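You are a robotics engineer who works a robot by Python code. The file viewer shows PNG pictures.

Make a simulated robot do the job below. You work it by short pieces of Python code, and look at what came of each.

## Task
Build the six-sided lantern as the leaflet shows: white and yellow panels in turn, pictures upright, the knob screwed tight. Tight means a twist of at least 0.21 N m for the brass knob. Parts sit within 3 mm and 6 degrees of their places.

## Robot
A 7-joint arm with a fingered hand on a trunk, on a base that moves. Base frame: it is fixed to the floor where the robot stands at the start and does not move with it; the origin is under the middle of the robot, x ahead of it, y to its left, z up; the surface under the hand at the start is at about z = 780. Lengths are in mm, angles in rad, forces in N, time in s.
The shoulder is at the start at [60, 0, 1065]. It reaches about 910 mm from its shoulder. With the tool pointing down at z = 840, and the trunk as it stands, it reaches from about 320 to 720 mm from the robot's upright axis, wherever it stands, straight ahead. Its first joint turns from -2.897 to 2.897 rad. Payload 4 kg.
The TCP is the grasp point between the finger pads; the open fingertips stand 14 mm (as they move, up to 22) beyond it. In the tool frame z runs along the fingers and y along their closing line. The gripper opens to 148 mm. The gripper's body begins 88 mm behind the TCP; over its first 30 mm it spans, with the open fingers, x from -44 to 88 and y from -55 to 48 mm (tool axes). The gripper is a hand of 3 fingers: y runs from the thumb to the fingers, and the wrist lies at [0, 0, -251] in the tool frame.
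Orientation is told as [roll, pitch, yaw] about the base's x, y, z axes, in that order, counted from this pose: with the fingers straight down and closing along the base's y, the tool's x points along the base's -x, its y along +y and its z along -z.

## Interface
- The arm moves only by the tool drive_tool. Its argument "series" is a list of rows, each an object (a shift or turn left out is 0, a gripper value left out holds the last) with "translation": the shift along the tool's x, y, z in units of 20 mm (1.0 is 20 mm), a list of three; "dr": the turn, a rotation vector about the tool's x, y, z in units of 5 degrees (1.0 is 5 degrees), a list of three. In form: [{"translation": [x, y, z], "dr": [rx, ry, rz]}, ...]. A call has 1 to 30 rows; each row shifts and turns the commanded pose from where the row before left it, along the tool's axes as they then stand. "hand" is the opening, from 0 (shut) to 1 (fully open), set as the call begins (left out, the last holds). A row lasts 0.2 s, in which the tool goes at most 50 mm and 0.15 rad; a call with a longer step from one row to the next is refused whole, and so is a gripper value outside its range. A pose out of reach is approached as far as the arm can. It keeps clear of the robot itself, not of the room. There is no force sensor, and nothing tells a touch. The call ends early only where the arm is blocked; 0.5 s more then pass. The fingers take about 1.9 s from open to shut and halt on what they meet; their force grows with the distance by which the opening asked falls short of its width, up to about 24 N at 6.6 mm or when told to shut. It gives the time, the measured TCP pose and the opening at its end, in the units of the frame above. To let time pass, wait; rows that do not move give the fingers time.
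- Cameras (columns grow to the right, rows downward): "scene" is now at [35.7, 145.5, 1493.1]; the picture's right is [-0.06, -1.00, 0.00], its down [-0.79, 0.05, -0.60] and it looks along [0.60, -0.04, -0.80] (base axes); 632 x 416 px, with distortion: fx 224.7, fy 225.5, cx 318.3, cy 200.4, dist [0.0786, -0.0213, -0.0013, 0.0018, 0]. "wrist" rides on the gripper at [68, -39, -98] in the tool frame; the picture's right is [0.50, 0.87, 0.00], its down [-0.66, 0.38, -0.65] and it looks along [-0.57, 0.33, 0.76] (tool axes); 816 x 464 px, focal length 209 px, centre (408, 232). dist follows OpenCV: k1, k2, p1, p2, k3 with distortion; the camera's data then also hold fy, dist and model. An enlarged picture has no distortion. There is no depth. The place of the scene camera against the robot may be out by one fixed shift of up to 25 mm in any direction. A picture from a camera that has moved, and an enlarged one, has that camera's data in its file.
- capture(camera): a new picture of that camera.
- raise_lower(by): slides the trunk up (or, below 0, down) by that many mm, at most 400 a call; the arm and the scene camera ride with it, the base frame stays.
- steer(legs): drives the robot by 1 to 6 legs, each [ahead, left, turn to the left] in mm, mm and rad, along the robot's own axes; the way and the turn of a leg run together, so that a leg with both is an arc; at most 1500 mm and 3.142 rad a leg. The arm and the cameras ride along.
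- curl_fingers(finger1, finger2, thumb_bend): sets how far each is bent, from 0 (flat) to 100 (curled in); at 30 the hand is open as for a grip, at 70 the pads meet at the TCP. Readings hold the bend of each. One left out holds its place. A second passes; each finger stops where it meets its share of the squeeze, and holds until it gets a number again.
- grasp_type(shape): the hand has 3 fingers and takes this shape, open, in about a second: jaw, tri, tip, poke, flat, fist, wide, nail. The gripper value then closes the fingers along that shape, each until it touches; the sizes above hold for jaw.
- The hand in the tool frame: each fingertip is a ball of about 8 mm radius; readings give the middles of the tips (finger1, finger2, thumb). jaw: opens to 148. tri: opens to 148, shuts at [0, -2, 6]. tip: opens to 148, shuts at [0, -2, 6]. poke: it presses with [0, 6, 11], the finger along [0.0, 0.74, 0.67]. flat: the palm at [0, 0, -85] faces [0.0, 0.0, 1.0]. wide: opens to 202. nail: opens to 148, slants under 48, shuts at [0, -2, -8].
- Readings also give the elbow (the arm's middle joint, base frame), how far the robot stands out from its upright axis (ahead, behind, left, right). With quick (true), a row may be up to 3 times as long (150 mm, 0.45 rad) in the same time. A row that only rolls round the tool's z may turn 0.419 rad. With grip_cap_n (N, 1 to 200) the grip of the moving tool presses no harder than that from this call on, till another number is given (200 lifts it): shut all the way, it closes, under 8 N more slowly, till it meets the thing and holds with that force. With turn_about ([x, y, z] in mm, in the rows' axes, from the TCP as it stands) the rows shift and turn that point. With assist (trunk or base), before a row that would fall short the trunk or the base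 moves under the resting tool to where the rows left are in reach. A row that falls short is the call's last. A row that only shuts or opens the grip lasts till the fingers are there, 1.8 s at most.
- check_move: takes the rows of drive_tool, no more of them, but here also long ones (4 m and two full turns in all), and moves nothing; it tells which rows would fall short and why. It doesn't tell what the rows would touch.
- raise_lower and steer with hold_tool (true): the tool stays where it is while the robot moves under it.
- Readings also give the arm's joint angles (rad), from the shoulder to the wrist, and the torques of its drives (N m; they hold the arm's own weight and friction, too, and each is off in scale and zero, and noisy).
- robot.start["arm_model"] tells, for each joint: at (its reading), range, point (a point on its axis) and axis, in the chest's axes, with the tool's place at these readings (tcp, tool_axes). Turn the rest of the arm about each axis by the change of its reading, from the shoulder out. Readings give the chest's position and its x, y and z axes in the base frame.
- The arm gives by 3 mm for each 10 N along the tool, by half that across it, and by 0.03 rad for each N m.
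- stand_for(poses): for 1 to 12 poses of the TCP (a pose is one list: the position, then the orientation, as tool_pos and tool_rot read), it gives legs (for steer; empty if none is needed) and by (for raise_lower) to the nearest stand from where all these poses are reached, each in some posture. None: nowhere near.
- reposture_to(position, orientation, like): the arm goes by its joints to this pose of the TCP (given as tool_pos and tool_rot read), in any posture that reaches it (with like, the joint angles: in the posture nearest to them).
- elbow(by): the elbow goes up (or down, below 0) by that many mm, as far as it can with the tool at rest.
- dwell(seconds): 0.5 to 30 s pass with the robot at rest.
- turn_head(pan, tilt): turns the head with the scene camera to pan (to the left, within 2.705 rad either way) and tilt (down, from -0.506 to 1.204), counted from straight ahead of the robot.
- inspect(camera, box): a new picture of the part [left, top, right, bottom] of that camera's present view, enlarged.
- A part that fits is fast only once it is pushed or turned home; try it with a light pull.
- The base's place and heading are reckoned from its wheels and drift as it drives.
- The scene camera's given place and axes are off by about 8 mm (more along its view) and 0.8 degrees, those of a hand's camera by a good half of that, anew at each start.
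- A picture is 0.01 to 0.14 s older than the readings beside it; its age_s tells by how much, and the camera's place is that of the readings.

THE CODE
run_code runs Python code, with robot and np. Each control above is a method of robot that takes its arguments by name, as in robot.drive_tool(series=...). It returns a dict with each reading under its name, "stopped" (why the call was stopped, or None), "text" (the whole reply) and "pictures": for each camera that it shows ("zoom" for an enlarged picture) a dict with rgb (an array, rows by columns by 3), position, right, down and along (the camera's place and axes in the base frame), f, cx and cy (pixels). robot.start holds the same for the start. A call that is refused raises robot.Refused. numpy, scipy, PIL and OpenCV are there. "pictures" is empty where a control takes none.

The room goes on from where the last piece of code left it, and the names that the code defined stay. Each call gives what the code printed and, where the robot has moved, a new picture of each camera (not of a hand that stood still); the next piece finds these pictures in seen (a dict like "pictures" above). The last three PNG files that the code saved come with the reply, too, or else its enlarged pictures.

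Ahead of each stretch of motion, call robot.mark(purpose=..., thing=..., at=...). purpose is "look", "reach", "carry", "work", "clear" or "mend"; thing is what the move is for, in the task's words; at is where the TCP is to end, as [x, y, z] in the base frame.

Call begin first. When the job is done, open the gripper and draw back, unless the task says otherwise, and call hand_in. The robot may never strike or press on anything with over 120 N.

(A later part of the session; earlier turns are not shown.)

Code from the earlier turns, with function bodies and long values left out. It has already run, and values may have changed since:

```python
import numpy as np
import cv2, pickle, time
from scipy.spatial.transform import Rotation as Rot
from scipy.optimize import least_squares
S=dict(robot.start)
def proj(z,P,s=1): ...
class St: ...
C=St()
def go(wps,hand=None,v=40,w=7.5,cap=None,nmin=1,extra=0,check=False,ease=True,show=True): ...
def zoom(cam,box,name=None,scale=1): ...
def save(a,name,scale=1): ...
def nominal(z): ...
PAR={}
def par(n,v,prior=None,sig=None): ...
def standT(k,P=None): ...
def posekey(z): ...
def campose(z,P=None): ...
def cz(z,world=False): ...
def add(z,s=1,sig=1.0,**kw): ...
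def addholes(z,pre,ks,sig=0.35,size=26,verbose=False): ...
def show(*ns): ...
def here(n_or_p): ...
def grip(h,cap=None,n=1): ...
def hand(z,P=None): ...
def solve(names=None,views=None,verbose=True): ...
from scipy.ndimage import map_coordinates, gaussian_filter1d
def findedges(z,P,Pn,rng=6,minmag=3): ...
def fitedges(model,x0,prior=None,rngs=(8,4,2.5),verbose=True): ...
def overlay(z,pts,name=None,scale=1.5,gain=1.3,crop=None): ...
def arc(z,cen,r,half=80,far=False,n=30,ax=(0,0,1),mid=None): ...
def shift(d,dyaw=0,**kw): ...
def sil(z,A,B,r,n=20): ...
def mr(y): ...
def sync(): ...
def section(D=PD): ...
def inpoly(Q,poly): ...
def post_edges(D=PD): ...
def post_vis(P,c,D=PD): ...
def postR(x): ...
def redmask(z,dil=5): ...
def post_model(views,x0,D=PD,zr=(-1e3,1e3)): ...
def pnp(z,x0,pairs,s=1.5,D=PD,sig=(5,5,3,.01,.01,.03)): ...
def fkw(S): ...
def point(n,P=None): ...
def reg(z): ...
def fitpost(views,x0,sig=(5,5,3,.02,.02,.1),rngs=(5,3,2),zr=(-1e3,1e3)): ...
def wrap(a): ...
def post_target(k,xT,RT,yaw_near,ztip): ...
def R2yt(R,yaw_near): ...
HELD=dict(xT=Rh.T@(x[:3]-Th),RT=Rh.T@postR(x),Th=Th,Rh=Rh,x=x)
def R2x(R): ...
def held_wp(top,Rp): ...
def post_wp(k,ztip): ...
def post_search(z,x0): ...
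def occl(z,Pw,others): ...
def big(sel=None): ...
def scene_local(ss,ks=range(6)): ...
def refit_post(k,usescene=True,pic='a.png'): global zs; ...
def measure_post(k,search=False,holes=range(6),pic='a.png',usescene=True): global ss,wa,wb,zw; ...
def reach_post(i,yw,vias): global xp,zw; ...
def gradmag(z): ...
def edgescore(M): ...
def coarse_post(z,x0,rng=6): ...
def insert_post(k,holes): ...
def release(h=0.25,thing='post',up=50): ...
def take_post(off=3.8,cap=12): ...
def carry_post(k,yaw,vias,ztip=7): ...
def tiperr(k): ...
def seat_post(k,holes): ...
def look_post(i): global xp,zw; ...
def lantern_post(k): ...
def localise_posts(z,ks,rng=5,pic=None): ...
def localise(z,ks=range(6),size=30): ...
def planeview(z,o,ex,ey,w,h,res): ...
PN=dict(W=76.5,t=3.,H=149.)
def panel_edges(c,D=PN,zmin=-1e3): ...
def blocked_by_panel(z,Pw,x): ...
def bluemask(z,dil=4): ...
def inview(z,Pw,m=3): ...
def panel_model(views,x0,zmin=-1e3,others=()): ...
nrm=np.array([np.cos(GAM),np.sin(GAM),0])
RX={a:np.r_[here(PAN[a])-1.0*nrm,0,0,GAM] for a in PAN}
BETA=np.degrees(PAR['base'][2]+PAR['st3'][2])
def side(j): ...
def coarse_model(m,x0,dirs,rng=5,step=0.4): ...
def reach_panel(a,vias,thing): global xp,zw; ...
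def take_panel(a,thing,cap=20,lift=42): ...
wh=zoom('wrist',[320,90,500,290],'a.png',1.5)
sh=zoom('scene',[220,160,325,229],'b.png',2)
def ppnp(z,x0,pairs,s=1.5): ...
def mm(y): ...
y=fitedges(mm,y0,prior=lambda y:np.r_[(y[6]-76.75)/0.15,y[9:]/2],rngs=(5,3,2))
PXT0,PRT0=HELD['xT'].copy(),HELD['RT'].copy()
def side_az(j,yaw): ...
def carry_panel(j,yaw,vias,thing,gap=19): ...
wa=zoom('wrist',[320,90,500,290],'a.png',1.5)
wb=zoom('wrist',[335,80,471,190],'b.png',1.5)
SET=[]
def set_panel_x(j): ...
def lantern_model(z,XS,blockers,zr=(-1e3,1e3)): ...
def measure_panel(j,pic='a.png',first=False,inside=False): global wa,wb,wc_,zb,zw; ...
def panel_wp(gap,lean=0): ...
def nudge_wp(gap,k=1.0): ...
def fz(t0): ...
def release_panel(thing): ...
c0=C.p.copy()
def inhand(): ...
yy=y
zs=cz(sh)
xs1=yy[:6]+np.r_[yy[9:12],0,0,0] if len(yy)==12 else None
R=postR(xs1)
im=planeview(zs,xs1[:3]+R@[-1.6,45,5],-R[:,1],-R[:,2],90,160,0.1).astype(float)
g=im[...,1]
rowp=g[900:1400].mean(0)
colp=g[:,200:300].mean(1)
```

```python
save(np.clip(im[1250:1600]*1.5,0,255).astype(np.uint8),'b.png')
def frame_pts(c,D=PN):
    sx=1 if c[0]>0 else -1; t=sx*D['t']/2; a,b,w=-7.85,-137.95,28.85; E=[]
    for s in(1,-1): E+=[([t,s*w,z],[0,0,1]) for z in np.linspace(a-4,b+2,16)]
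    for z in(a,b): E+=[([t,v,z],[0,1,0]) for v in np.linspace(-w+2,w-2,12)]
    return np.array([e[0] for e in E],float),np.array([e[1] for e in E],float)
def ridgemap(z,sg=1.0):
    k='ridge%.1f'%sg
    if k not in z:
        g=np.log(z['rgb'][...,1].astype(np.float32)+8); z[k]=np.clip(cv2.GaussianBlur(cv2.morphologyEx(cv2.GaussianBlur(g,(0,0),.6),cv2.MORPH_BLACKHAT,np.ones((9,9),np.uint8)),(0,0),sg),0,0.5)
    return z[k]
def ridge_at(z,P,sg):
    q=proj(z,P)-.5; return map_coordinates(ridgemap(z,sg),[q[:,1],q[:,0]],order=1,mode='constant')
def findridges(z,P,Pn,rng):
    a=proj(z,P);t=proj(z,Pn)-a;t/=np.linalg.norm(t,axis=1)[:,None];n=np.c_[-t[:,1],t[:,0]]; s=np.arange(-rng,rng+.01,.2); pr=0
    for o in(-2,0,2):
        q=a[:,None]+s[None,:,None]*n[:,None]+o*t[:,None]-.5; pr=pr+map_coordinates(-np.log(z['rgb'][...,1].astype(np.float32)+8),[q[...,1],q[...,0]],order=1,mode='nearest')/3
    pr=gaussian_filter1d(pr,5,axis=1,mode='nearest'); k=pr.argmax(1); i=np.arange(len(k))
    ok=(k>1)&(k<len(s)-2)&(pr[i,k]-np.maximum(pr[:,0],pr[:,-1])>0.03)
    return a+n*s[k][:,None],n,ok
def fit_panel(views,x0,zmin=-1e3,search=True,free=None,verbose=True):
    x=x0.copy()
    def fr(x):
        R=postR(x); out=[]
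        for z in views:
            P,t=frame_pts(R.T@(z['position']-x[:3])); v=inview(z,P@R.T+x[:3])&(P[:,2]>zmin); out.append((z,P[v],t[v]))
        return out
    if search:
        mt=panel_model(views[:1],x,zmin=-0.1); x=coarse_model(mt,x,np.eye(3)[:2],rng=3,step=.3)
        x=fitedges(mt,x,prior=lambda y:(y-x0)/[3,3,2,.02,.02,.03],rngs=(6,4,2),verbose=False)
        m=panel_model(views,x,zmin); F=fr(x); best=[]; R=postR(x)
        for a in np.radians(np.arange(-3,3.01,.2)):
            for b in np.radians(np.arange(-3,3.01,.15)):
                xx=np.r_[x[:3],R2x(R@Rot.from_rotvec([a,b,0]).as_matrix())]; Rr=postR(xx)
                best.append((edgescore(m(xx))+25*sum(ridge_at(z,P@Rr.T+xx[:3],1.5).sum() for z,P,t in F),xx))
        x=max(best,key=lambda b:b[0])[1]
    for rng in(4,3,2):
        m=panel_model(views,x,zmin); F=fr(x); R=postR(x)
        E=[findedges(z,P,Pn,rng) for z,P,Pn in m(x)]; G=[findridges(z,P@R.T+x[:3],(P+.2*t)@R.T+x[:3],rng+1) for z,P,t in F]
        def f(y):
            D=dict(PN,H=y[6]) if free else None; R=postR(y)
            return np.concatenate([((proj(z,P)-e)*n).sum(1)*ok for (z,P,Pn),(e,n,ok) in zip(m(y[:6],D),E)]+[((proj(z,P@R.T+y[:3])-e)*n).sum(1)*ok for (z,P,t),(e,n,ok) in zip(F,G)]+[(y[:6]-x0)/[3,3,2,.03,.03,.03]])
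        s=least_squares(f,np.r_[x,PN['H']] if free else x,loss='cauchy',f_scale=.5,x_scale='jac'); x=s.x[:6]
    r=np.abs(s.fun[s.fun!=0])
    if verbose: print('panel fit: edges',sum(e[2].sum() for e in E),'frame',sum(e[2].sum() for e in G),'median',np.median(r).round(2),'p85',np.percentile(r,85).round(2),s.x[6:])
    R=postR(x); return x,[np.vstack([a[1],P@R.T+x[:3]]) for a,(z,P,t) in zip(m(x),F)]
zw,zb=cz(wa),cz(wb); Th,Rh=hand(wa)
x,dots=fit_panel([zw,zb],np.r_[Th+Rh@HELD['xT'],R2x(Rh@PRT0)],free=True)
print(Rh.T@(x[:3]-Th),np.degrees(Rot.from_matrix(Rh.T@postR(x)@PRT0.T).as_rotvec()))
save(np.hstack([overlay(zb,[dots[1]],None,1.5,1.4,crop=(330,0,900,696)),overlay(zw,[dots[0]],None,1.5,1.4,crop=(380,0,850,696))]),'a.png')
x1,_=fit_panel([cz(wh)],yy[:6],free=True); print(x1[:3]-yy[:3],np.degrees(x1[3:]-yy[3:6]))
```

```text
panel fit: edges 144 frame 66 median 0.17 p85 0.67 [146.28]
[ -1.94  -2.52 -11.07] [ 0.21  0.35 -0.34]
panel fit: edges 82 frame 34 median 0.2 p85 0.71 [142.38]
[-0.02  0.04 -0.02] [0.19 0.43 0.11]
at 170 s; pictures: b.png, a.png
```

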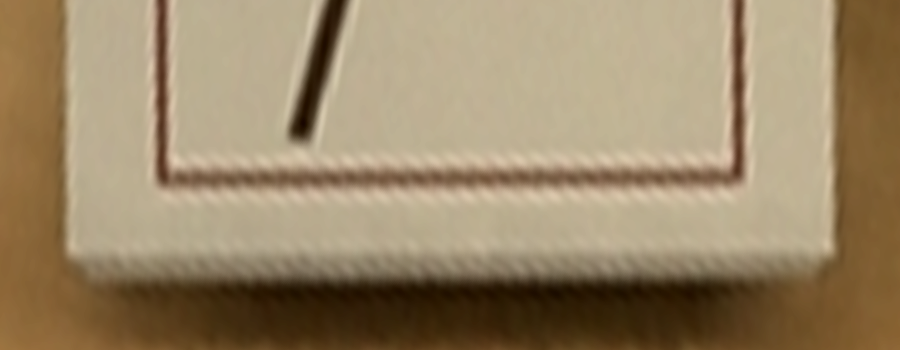

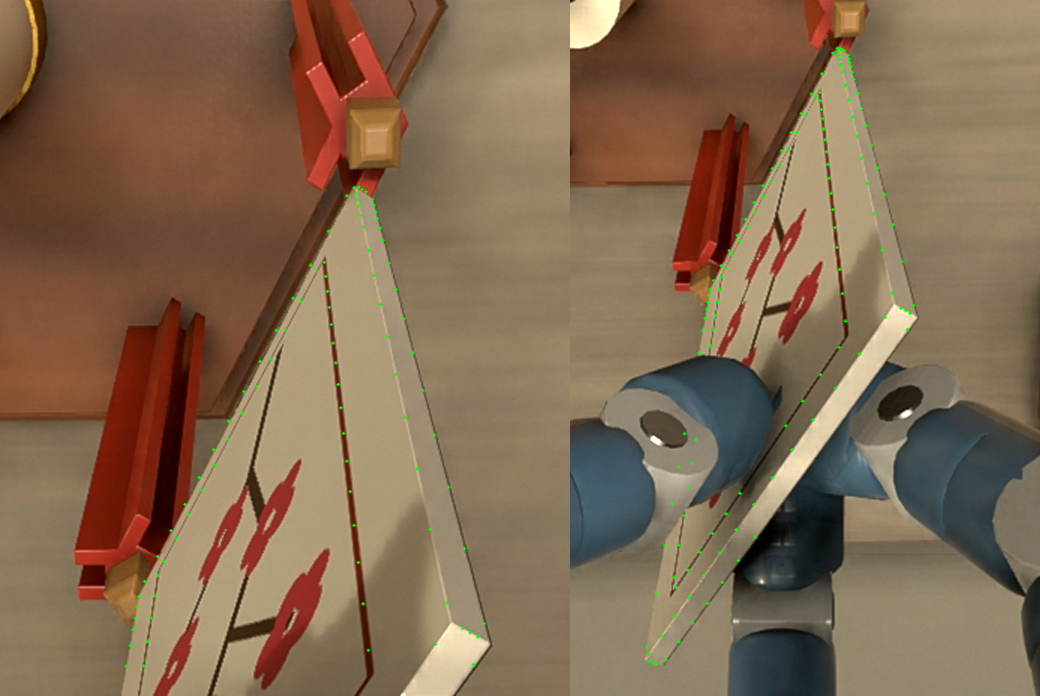

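```python
PN.update(H=146.); HT=149.
def set_panel_x(j): return np.r_[side(j)+[0,0,0.9+HT],0,0,np.radians(BETA+30+60*j)]
def measure_panel(j,pic='a.png',search=True,inside=False):
    global zw,zb,wa,wb,wc_
    wa=zoom('wrist',[330,95,490,285]); reg(wa); wb=zoom('wrist',[340,78,476,190]); wc_=zoom('wrist',[215,0,600,219])
    key=posekey(wa); Th,Rh=hand(wa); x=np.r_[Th+Rh@HELD['xT'],R2x(Rh@HELD['RT'])]
    blockers=[x]+[set_panel_x(i) for i in SET]
    zc=cz(wc_); XS={k:lantern_post(k) for k in range(6)}; L=lantern_model(zc,XS,blockers)
    A=np.vstack([L[k][0]@postR(XS[k]).T+XS[k][:3] for k in L]); B=np.vstack([(L[k][0]+.2*L[k][1])@postR(XS[k]).T+XS[k][:3] for k in L]); c0=zc['position']
    def m(y): M=Rot.from_rotvec(y[3:]).as_matrix(); return [(zc,(A-c0)@M.T+c0+y[:3],(B-c0)@M.T+c0+y[:3])]
    y=coarse_model(m,np.zeros(6),np.eye(3)[:2],rng=6,step=.5)
    y=fitedges(m,y,prior=lambda y:np.r_[y[2]/0.7,y[3:]/0.0006],rngs=(3,2,1.5),verbose=False)
    PAR[key]=PAR[key]-y; print('hand corr',PAR[key][:3],np.degrees(PAR[key][3:]))
    zw,zb=cz(wa),cz(wb); Th,Rh=hand(wa); x0=np.r_[Th+Rh@HELD['xT'],R2x(Rh@HELD['RT'])]
    x,pd_=fit_panel([zw,zb],x0,zmin=-1e3 if not inside else min(-1,-(x0[2]-lantern_post(0)[2])+3),search=search)
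    HELD.update(xT=Rh.T@(x[:3]-Th),RT=Rh.T@postR(x),Th=Th,Rh=Rh,x=x,cp=C.p.copy(),cR=C.R.copy())
    print('in tool',HELD['xT'],np.degrees(Rot.from_matrix(HELD['RT']@PRT0.T).as_rotvec()))
    ks=[j,(j+1)%6]; L=lantern_model(zb,XS,[x]+blockers[1:],zr=(-30,20)); G=[];dots=[]
    for k,sg in zip(ks,(1,-1)):
        Pk,tk=L[k]; xk0=XS[k]
        def mk(y): xx=xk0+np.r_[y[:2],0,0,0,y[2]]; R=postR(xx); return [(zb,Pk@R.T+xx[:3],(Pk+.2*tk)@R.T+xx[:3])]
        yk=fitedges(mk,np.zeros(3),prior=lambda y:y/[2,2,.03],rngs=(5,3,2),verbose=False) if len(Pk)>8 else np.zeros(3)
        xk=xk0+np.r_[yk[:2],0,0,0,yk[2]]; G.append(xk[:3]+postR(xk)@(6.6*np.array([-.5,sg*.866025,0]))); dots.append(mk(yk)[0][1])
        print('post',k,'n',len(Pk),'off',yk[:2],np.degrees(yk[2]).round(1))
    G=np.array(G); e=G[1]-G[0]; gapw=np.linalg.norm(e)+1.2; e/=np.linalg.norm(e); R=postR(x)
    if e@R[:,1]<0: e=-e; G=G[::-1]
    n=np.cross(e,[0,0,1]); HELD.update(G=G,mid=G.mean(0),Rg=np.c_[n,e,[0,0,1]])
    cs=[x[:3]+R@[0,s*PN['W']/2,-HT] for s in(-1,1)]
    HELD['err']=np.array([HELD['Rg'].T@(c-g) for c,g in zip(cs,G)]); HELD['tilt']=HELD['Rg'].T[:2,:2]@np.degrees(x[3:5])
    print('groove span',gapw.round(2),'corner errors [across, along, up]: far',HELD['err'][0],'near',HELD['err'][1],'tilt',HELD['tilt'])
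    save(np.hstack([overlay(zb,[pd_[1]]+dots,None,1.5,1.4,crop=(330,0,900,696)),overlay(zw,[pd_[0]],None,1.5,1.4,crop=(380,0,850,696))]),pic)
def panel_wp(gap): return held_wp(HELD['mid']+[0,0,gap+HT],HELD['Rg'])
def inhand():
    wh=zoom('wrist',[330,95,490,285]); wh2=zoom('wrist',[340,78,476,190]); reg(wh); zw=cz(wh); Th,Rh=hand(wh)
    x,d_=fit_panel([zw,cz(wh2)],np.r_[Th+Rh@PXT0,R2x(Rh@PRT0)])
    HELD.update(xT=Rh.T@(x[:3]-Th),RT=Rh.T@postR(x),Th=Th,Rh=Rh,x=x,cp=C.p.copy(),cR=C.R.copy())
    print('in tool',HELD['xT'],np.degrees(Rot.from_matrix(HELD['RT']@PRT0.T).as_rotvec()))
    overlay(zw,[d_[0]],'c.png',1.5,1.3,crop=(380,0,850,696))
HELD.update(xT=Rh.T@(x[:3]-Th),RT=Rh.T@postR(x)); PXT0=np.array([0,-2.8,-11.])
measure_panel(0)
```

```text
hand corr [-1.47 -0.28  0.47] [-0.02 -0.   -0.11]
panel fit: edges 143 frame 66 median 0.17 p85 0.71 []
in tool [ -1.96  -2.5  -11.02] [ 0.22  0.37 -0.34]
post 0 n 64 off [-0.14  0.1 ] -0.2
post 1 n 75 off [-0.02  0.12] 1.1
groove span 77.87 corner errors [across, along, up]: far [ 0.68  0.75 19.74] near [ 0.27  0.87 19.51] tilt [-0.17 -0.96]
at 170 s; pictures: a.png
```

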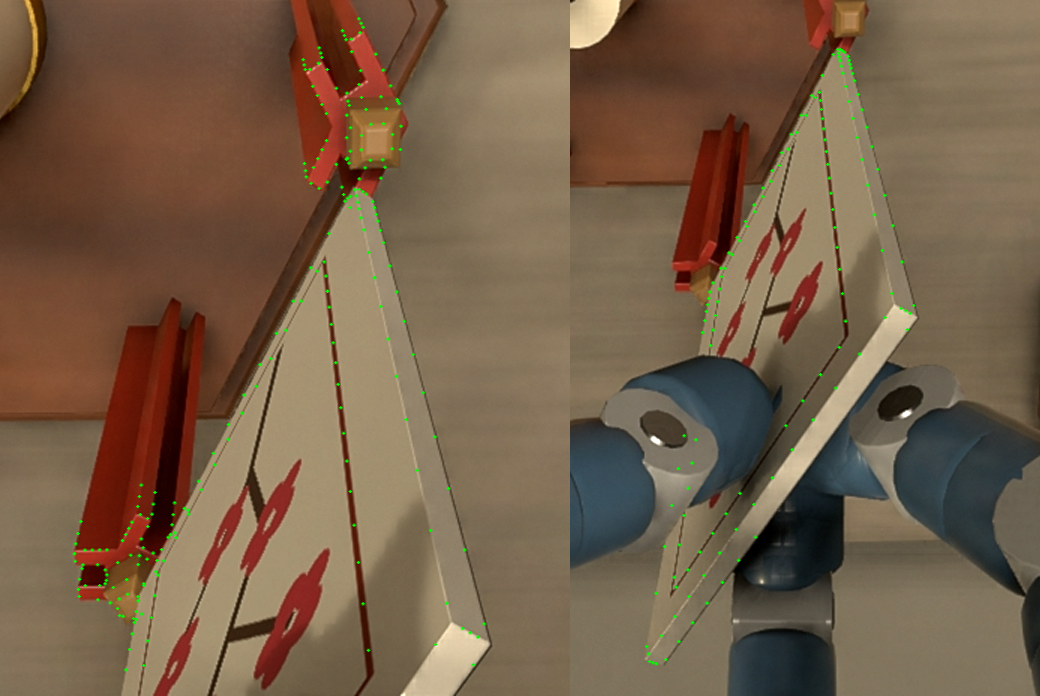

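```python
def seat_panel(j,thing):
    go([panel_wp(12),panel_wp(3)],v=6,w=1); measure_panel(j,pic='b.png')
    e=HELD['err']
    if np.abs(e[:,0]).max()>1.6 or np.abs(e[:,1]).max()>2.2 or e[:,2].min()<0.8: print('not started'); return
    slide_panel(j,thing)
def slide_panel(j,thing):
    robot.mark(purpose='work',thing=thing,at=[float(C.p[0]),float(C.p[1]),951])
    t0=np.array(S['joint torques']); z0=HELD['xT'][2]
    go([nudge_wp(0.6),nudge_wp(-6)],v=2.2); f=fz(t0); print('force up',round(f,1))
    measure_panel(j,inside=True,search=False)
    if f>3.5 or HELD['err'][:,2].max()>-4 or abs(HELD['xT'][2]-z0)>0.8: print('snag?'); return
    t0=np.array(S['joint torques']); go([nudge_wp(-150.6,0.5)],v=18); print('force up',round(fz(t0),1))
    zoom('wrist',[330,95,490,300],'b.png',1.5)
seat_panel(0,'white panel')
```

```text
t 170.9 stop None pos [665.0, -63.1, 1104.0] err [ 1.19 -0.19  1.56] rerr [-0.08  0.26  0.34] w 3.2 q [0.438, 0.463, -0.168, 1.489, 0.08, 1.201, -1.819] chest [180.5, 192.5, 1155.0]
hand corr [-1.94  0.3   1.  ] [-0.06  0.    0.01]
panel fit: edges 143 frame 64 median 0.19 p85 0.71 []
in tool [ -1.93  -2.55 -11.08] [ 0.17  0.35 -0.32]
post 0 n 61 off [-0.17  0.09] -0.2
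post 1 n 76 off [-0.01  0.16] 1.0
groove span 77.85 corner errors [across, along, up]: far [ 1.76 -1.32  3.32] near [ 1.75 -1.18  3.35] tilt [ 0.02 -0.08]
not started
at 171 s; pictures: scene, wrist, b.png
```

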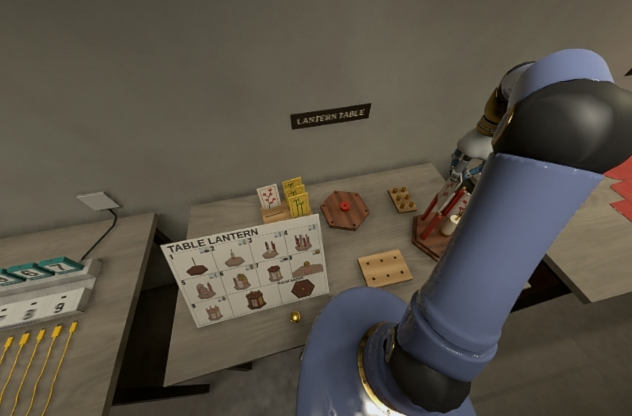

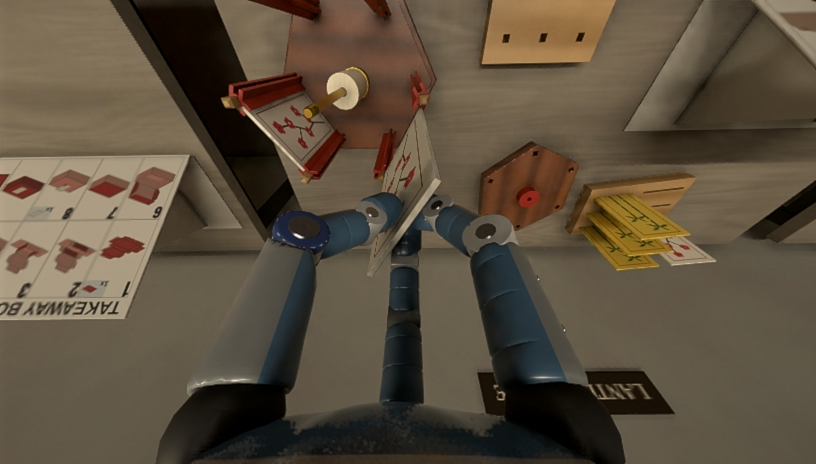

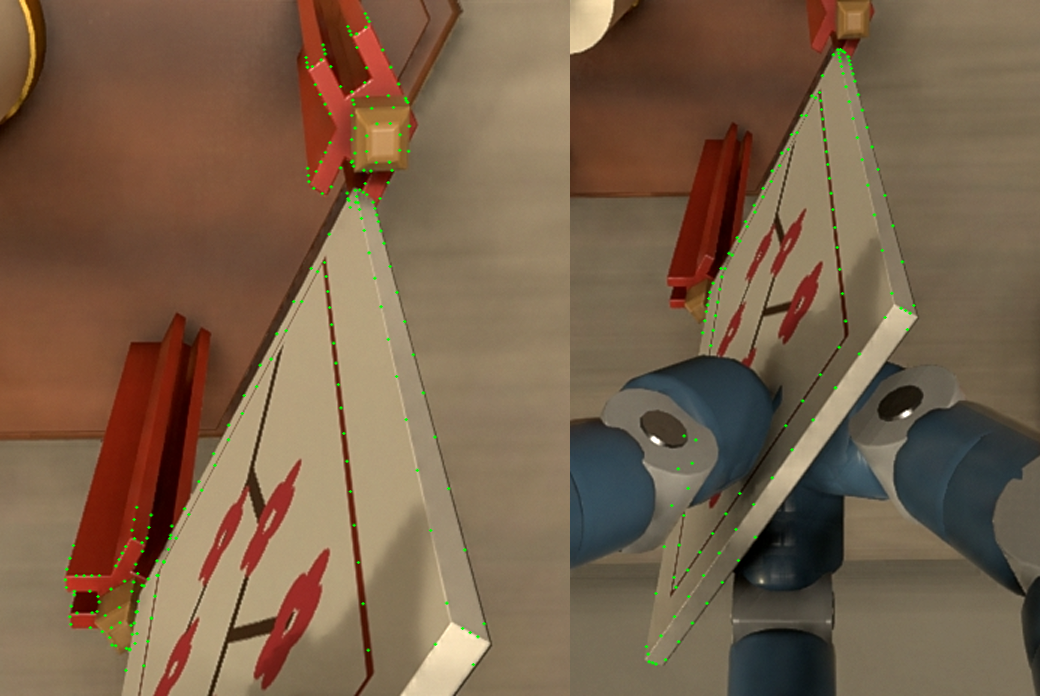

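```python
def finish_panel(j,thing,tries=2):
    for it in range(tries+1):
        e=HELD['err']
        if np.abs(e[:,0]).max()<1.0 and np.abs(e[:,1].mean())<1.4: return slide_panel(j,thing)
        if it==tries: break
        go([nudge_wp(max(1.5,e[:,2].mean()-1.5))],v=1.5); measure_panel(j,pic='b.png',search=False)
    print('not started')
def seat_panel(j,thing):
    go([panel_wp(12),panel_wp(3.5)],v=6,w=1); measure_panel(j,pic='b.png'); finish_panel(j,thing)
finish_panel(0,'white panel')
```

```text
t 171.6 stop None pos [663.0, -62.9, 1102.8] err [0.97 1.22 1.86] rerr [-0.08  0.26  0.34] w 3.2 q [0.442, 0.461, -0.168, 1.497, 0.08, 1.194, -1.822] chest [180.5, 192.5, 1155.0]
hand corr [-2.17 -0.8   0.05] [-0.06 -0.02 -0.01]
panel fit: edges 143 frame 64 median 0.19 p85 0.58 []
in tool [ -1.93  -2.55 -11.09] [ 0.17  0.36 -0.32]
post 0 n 53 off [-0.23  0.12] -0.0
post 1 n 71 off [-0.03  0.13] 1.1
groove span 77.8 corner errors [across, along, up]: far [ 0.46 -0.47  1.52] near [ 0.41 -0.26  1.52] tilt [-0.   -0.05]
t 172.9 stop None pos [662.4, -63.2, 1095.4] err [0.87 1.19 1.98] rerr [-0.08  0.26  0.34] w 3.2 q [0.443, 0.464, -0.166, 1.515, 0.082, 1.173, -1.826] chest [180.6, 192.5, 1155.0]
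force up -0.8
hand corr [-2.31 -1.19  0.15] [-0.01  0.   -0.05]
panel fit: edges 103 frame 65 median 0.22 p85 0.52 []
in tool [ -1.89  -2.58 -11.15] [ 0.16  0.34 -0.33]
post 0 n 50 off [-0.21  0.1 ] -0.1
post 1 n 70 off [-0.06  0.13] 1.0
groove span 77.84 corner errors [across, along, up]: far [-0.1   0.56 -5.83] near [-0.14  0.71 -5.84] tilt [-0.01 -0.09]
t 175.1 stop None pos [663.6, -65.0, 951.7] err [ 1.75 -0.55  3.04] rerr [-0.08  0.26  0.34] w 3.3 q [0.449, 0.663, -0.157, 1.672, 0.134, 0.82, -1.868] chest [180.4, 192.6, 1155.1]
force up 1.7
at 175 s; pictures: scene, wrist, a.png, b.png
```

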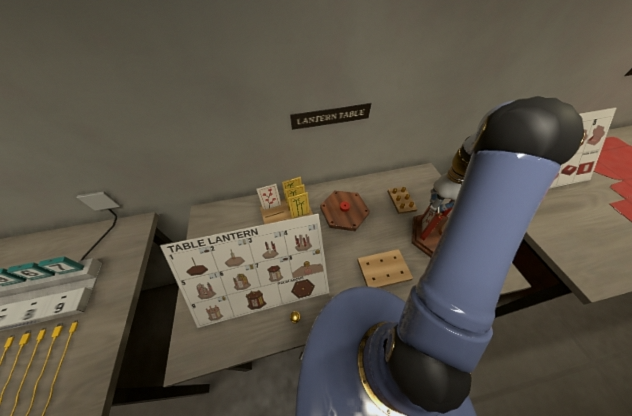

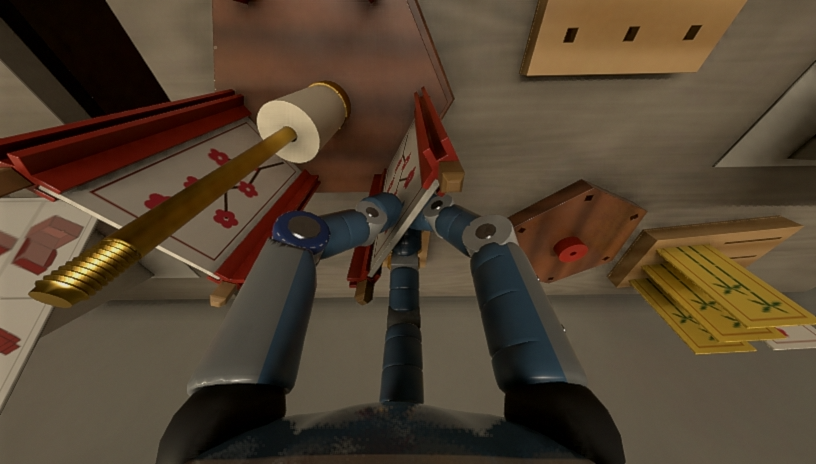

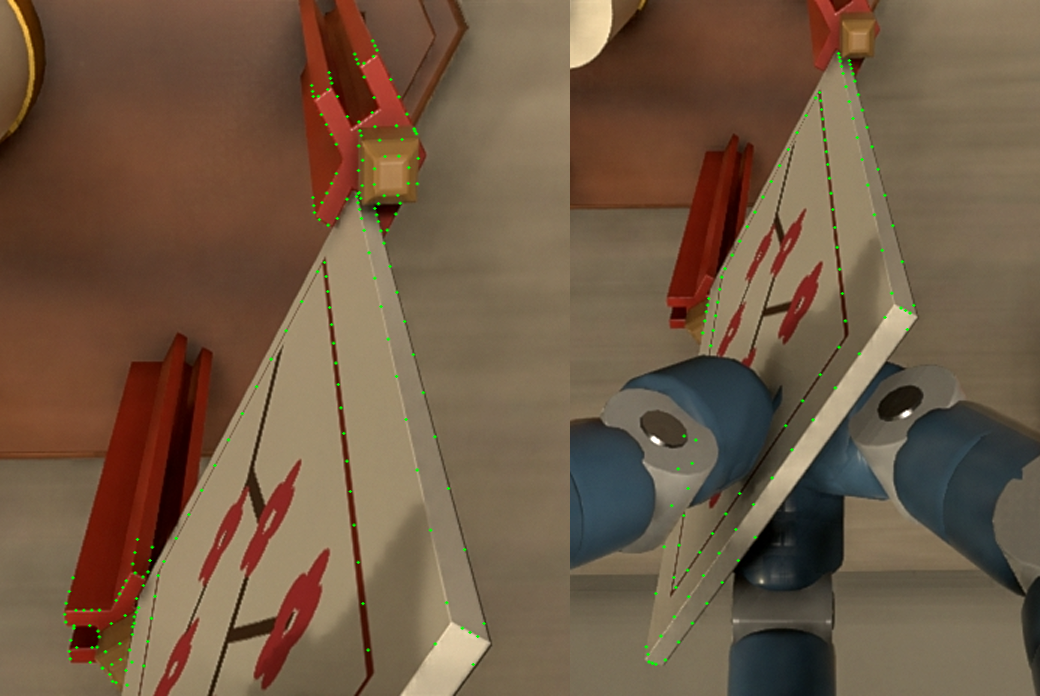

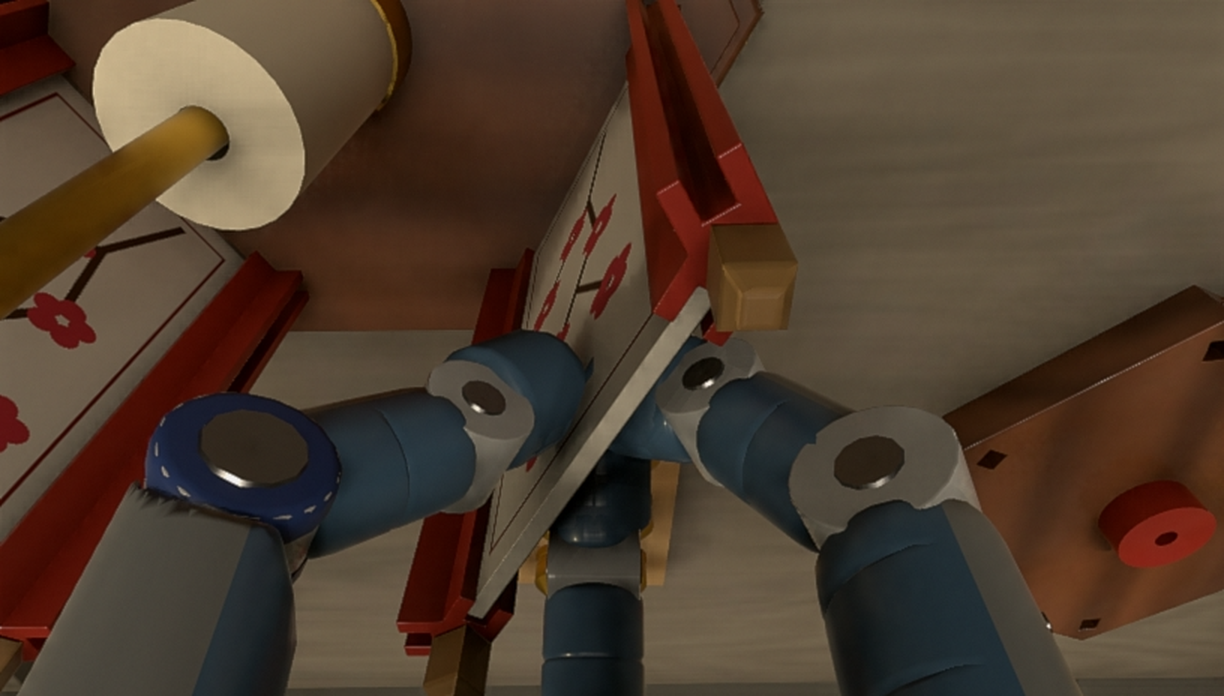

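```python
SET.append(0)
release_panel('white panel')
c0=C.p.copy(); vias=[(c0+[0,0,50],C.yaw),([710,150,1025],-42,(0,0)),([785,440,990],-70)]
tg=RX['w2'][:3]+2.3*nrm
r=go(vias+[(tg+[0,0,37],-72.4),(tg+[0,0,23],-72.4),(tg+[1,2,-11],-72.4),(tg+[1,2,33],-72.4)],check=True)
if 'every row is in reach' in r['text']: reach_panel('w2',vias,'white panel')
```

```text
width 22.6
21 rows: every row is in reach
fingertips at the last pose, as now bent (base frame): [[814.0, 549.0, 961.0], [824.0, 519.0, 960.0], [790.0, 525.0, 960.0]]
t 180.9 stop None pos [808.5, 528.1, 957.3] err [-1.34 -0.06  0.75] rerr [-0.16  0.13  0.15] w 22.6 q [-0.559, 1.292, -0.201, 0.41, 0.192, 1.45, 0.185] chest [180.0, 192.7, 1153.9]
edge fit: n 57 median 0.1 p85 0.2
panel-pred [-2.58  2.47 -0.16] [-0.48  2.04 17.47] in tool [ 2.4  -2.85 24.  ]
at 181 s; pictures: scene, wrist, a.png
```

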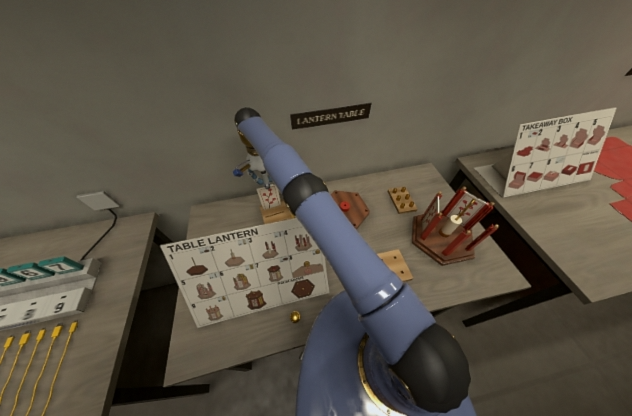

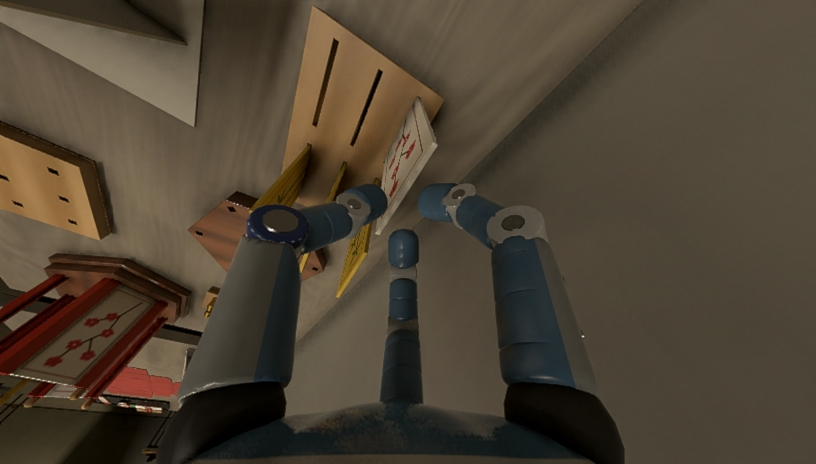

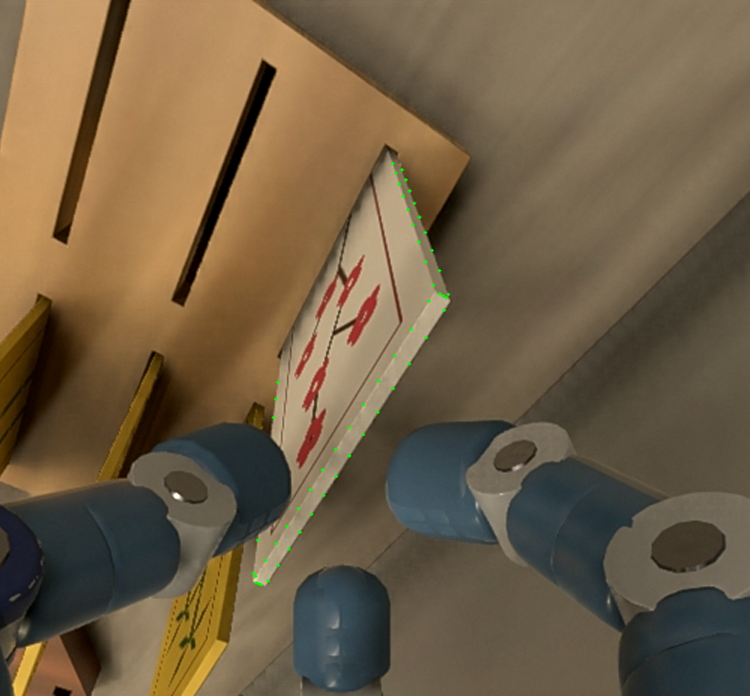

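```python
def carry_panel(j,yaw,vias,thing,gap=18):
    Rp=Rot.from_euler('z',np.radians(side_az(j,yaw))).as_matrix(); R=Rp@HELD['RT'].T
    top=side(j)+[0,0,150.9+gap+HT]; P_=top-R@HELD['xT']; yw,tl=R2yt(R,yaw); y0=C.yaw; c0=C.p.copy()
    pts=[np.array(v,float) for v in vias]; L=np.cumsum([np.linalg.norm((b-a)[:2]) for a,b in zip([c0]+pts,pts+[P_])]); L=np.clip((L-140)/(L[-1]-140),0,1)
    wp=[(p,y0+(yw-y0)*l,tl*l) for p,l in zip(pts,L)]+[(P_,yw,tl)]
    r=go(wp,check=True)
    if 'every row is in reach' not in r['text']: return False
    robot.mark(purpose='carry',thing=thing,at=[float(P_[0]),float(P_[1]),951])
    go(wp,v=36); return True
take_panel('w2','white panel',lift=36); inhand()
if carry_panel(2,-80,[[775,521,1000],[735,505,1075],[705,430,1120],[640,180,1138],[570,-90,1135]],'white panel'): measure_panel(2)
```

```text
t 183.2 stop None pos [807.7, 530.7, 921.4] err [-0.38  0.6  -1.08] rerr [-0.13  0.02  0.15] w 3.8 q [-0.567, 1.312, -0.195, 0.476, 0.192, 1.363, 0.183] chest [179.9, 192.7, 1153.8]
[[5.9, 5.1, 4.6], [-7.6, 5.0, 5.6], [0.0, -9.8, 6.1]] [70.0, 69.0, 69.0]
t 184.3 stop None pos [808.0, 531.4, 957.6] err [-0.08  1.3  -0.88] rerr [-0.13  0.02  0.15] w 3.4 q [-0.564, 1.288, -0.195, 0.412, 0.187, 1.45, 0.19] chest [180.0, 192.7, 1153.9]
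[[4.7, 5.5, 4.4], [-4.7, 5.1, 4.1], [0.0, -8.9, 5.2]]
panel fit: edges 142 frame 70 median 0.19 p85 0.43 []
in tool [ -0.21  -2.7  -11.81] [-1.18  0.4  -0.3 ]
23 rows: every row is in reach
fingertips at the last pose, as now bent (base frame): [[565.0, -146.0, 1116.0], [567.0, -156.0, 1117.0], [552.0, -154.0, 1116.0]]
t 189.7 stop None pos [560.9, -153.6, 1121.0] err [-0.11 -0.67  2.18] rerr [-0.06  0.32  0.22] w 3.4 q [0.332, 0.456, -0.681, 1.552, 0.269, 1.251, -1.211] chest [179.8, 192.4, 1154.1]
hand corr [-2.79  1.49  0.75] [-0.01 -0.08  0.02]
panel fit: edges 138 frame 67 median 0.18 p85 0.47 []
in tool [ -0.47  -2.7  -11.78] [-1.92  0.43 -0.12]
post 2 n 67 off [0.15 0.14] 0.2
post 3 n 34 off [-0.07 -0.37] -0.2
groove span 78.44 corner errors [across, along, up]: far [-0.97  1.35 21.17] near [-1.36  0.92 21.19] tilt [ 0.01 -0.52]
at 190 s; pictures: scene, wrist, c.png, a.png
```

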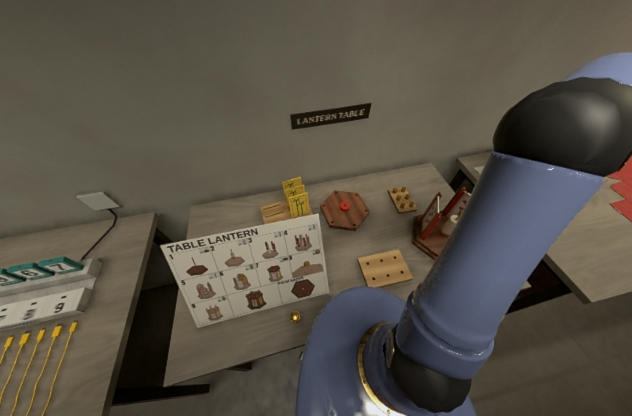

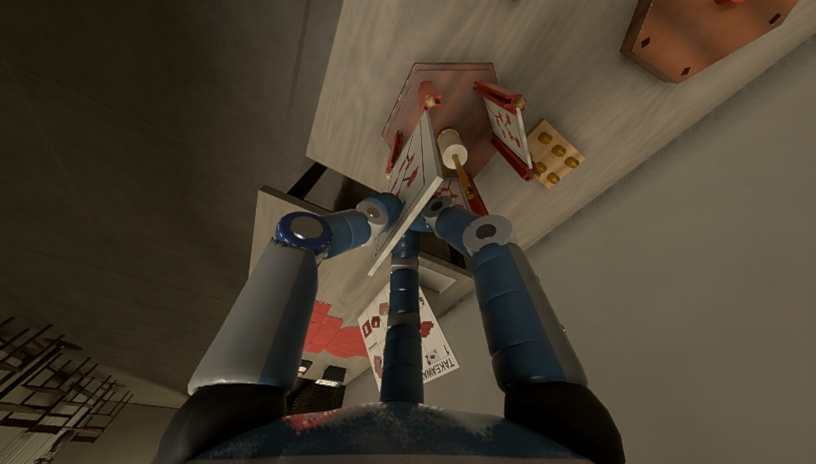

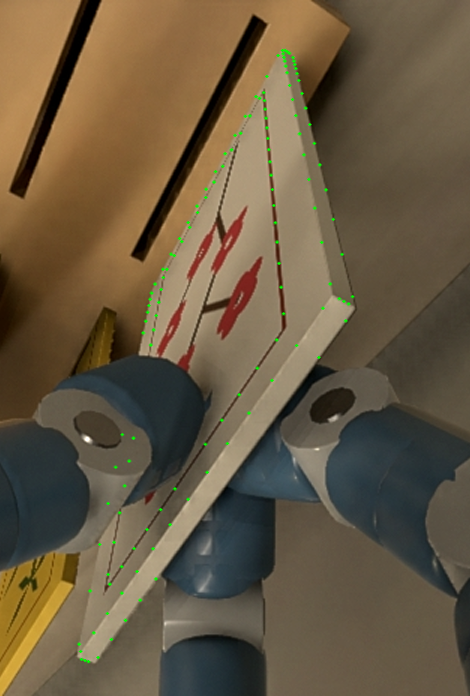

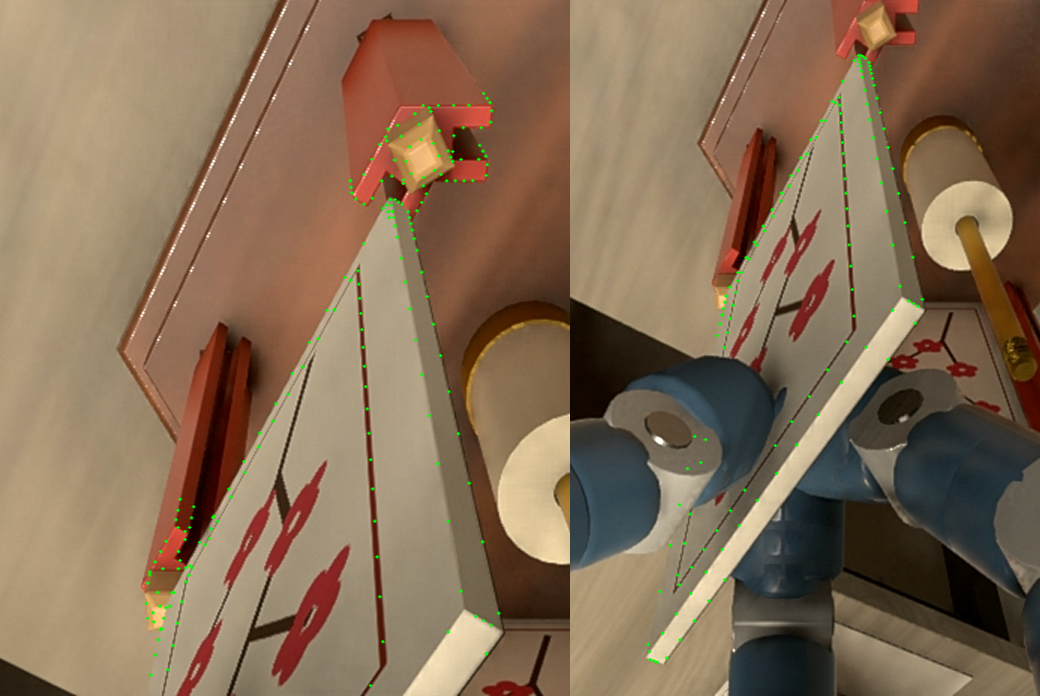

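```python
seat_panel(2,'white panel')
```

```text
t 191.1 stop None pos [564.9, -154.3, 1102.4] err [ 1.32 -0.67  1.27] rerr [-0.12  0.42 -0.07] w 3.4 q [0.335, 0.485, -0.67, 1.566, 0.279, 1.216, -1.203] chest [179.9, 192.3, 1154.1]
hand corr [-3.34  1.11  1.07] [ 0.01 -0.13  0.1 ]
panel fit: edges 141 frame 66 median 0.18 p85 0.5 []
in tool [ -0.47  -2.64 -11.82] [-1.8   0.43 -0.1 ]
post 2 n 68 off [0.1  0.15] 0.5
post 3 n 30 off [-0.16 -0.49] -0.7
groove span 78.56 corner errors [across, along, up]: far [ 0.64 -0.05  3.66] near [ 0.86 -0.61  3.66] tilt [0.   0.12]
t 192.5 stop None pos [562.6, -153.5, 1094.7] err [-0.19 -0.08  3.23] rerr [-0.12  0.42 -0.07] w 3.4 q [0.339, 0.49, -0.667, 1.587, 0.283, 1.192, -1.208] chest [179.8, 192.4, 1154.1]
force up 1.2
hand corr [-2.51  0.28  1.13] [ 0.01 -0.18  0.05]
panel fit: edges 103 frame 63 median 0.2 p85 0.52 []
in tool [ -0.45  -2.66 -11.89] [-1.79  0.47 -0.13]
post 2 n 67 off [0.1  0.17] 0.5
post 3 n 26 off [-0.24 -0.37] -0.4
groove span 78.45 corner errors [across, along, up]: far [-0.84  0.32 -5.09] near [-0.67 -0.13 -5.07] tilt [0.02 0.11]
t 194.9 stop None pos [562.2, -152.9, 949.8] err [-0.97  0.51  3.85] rerr [-0.21  0.23 -0.01] w 4.0 q [0.408, 0.695, -0.56, 1.749, 0.429, 0.848, -1.309] chest [179.5, 192.7, 1154.4]
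force up 5.5
at 195 s; pictures: scene, wrist, a.png, b.png
```

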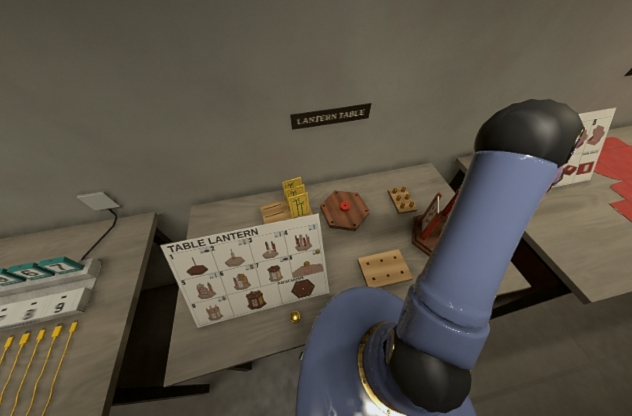

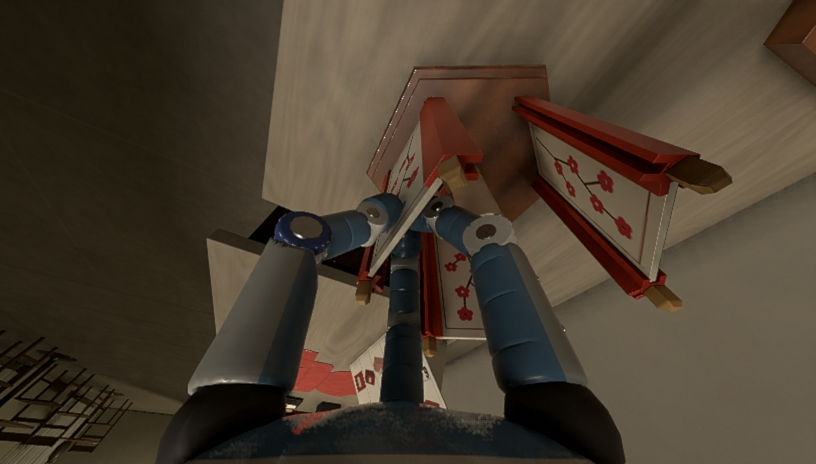

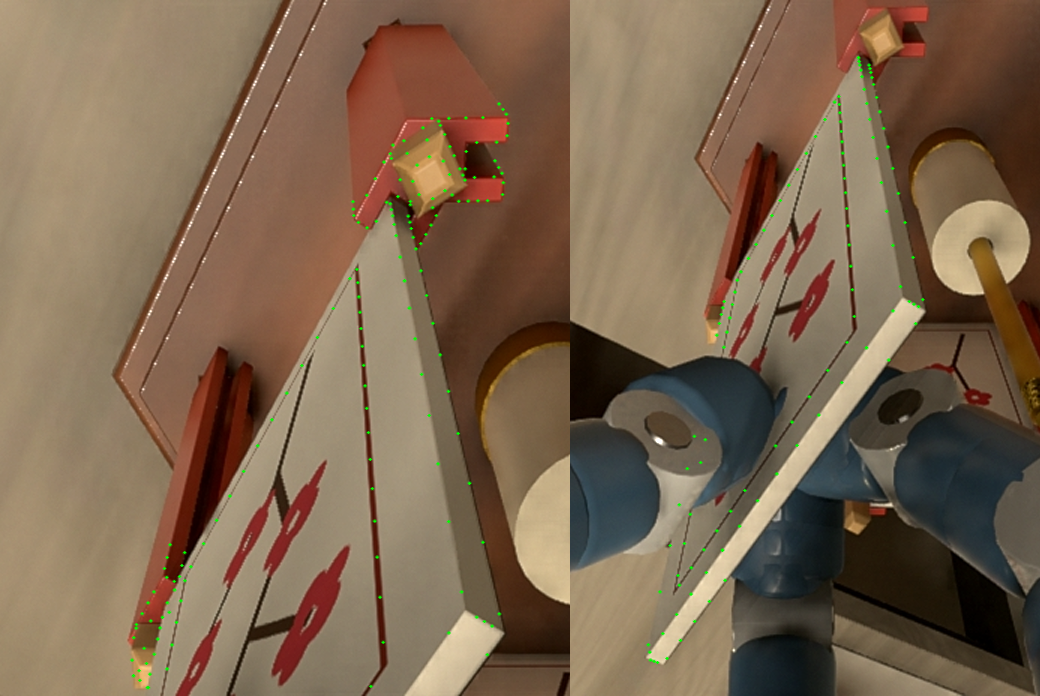

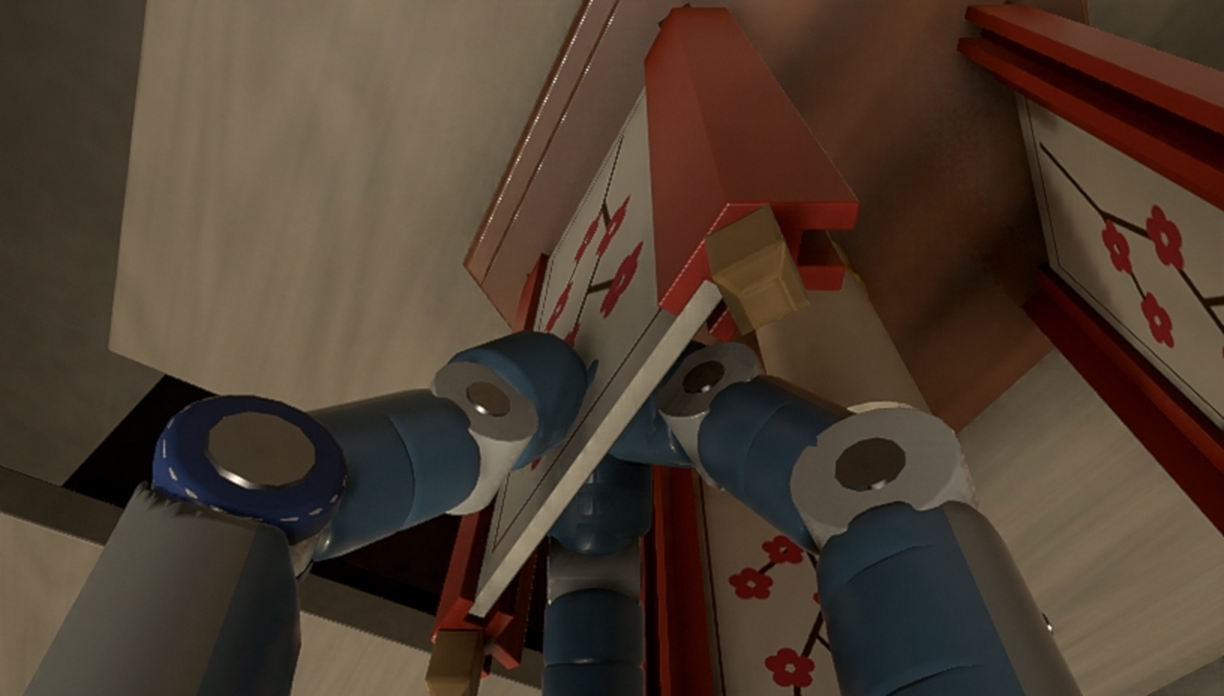

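```python
SET.append(2)
release_panel('white panel')
c0=C.p.copy()
reach_panel('y0',[(c0+[0,0,50],C.yaw),([580,-50,1045],-79,(0,0)),([690,200,1030],-75),([748,350,992],-73)],'yellow panel')
sE=zoom('scene',[400,175,510,270],'b.png',2)
```

```text
width 22.4
t 201.2 stop None pos [759.5, 409.5, 956.7] err [-0.3   1.83  0.29] rerr [-0.21  0.47  0.26] w 22.4 q [-0.611, 0.859, -0.384, 1.33, 0.339, 1.025, -0.126] chest [179.8, 192.5, 1154.4]
edge fit: n 57 median 0.11 p85 0.31
panel-pred [-1.71  1.69 -0.02] [-0.58  2.04 17.6 ] in tool [-0.04 -2.6  24.04]
at 201 s; pictures: scene, wrist, a.png, b.png
```

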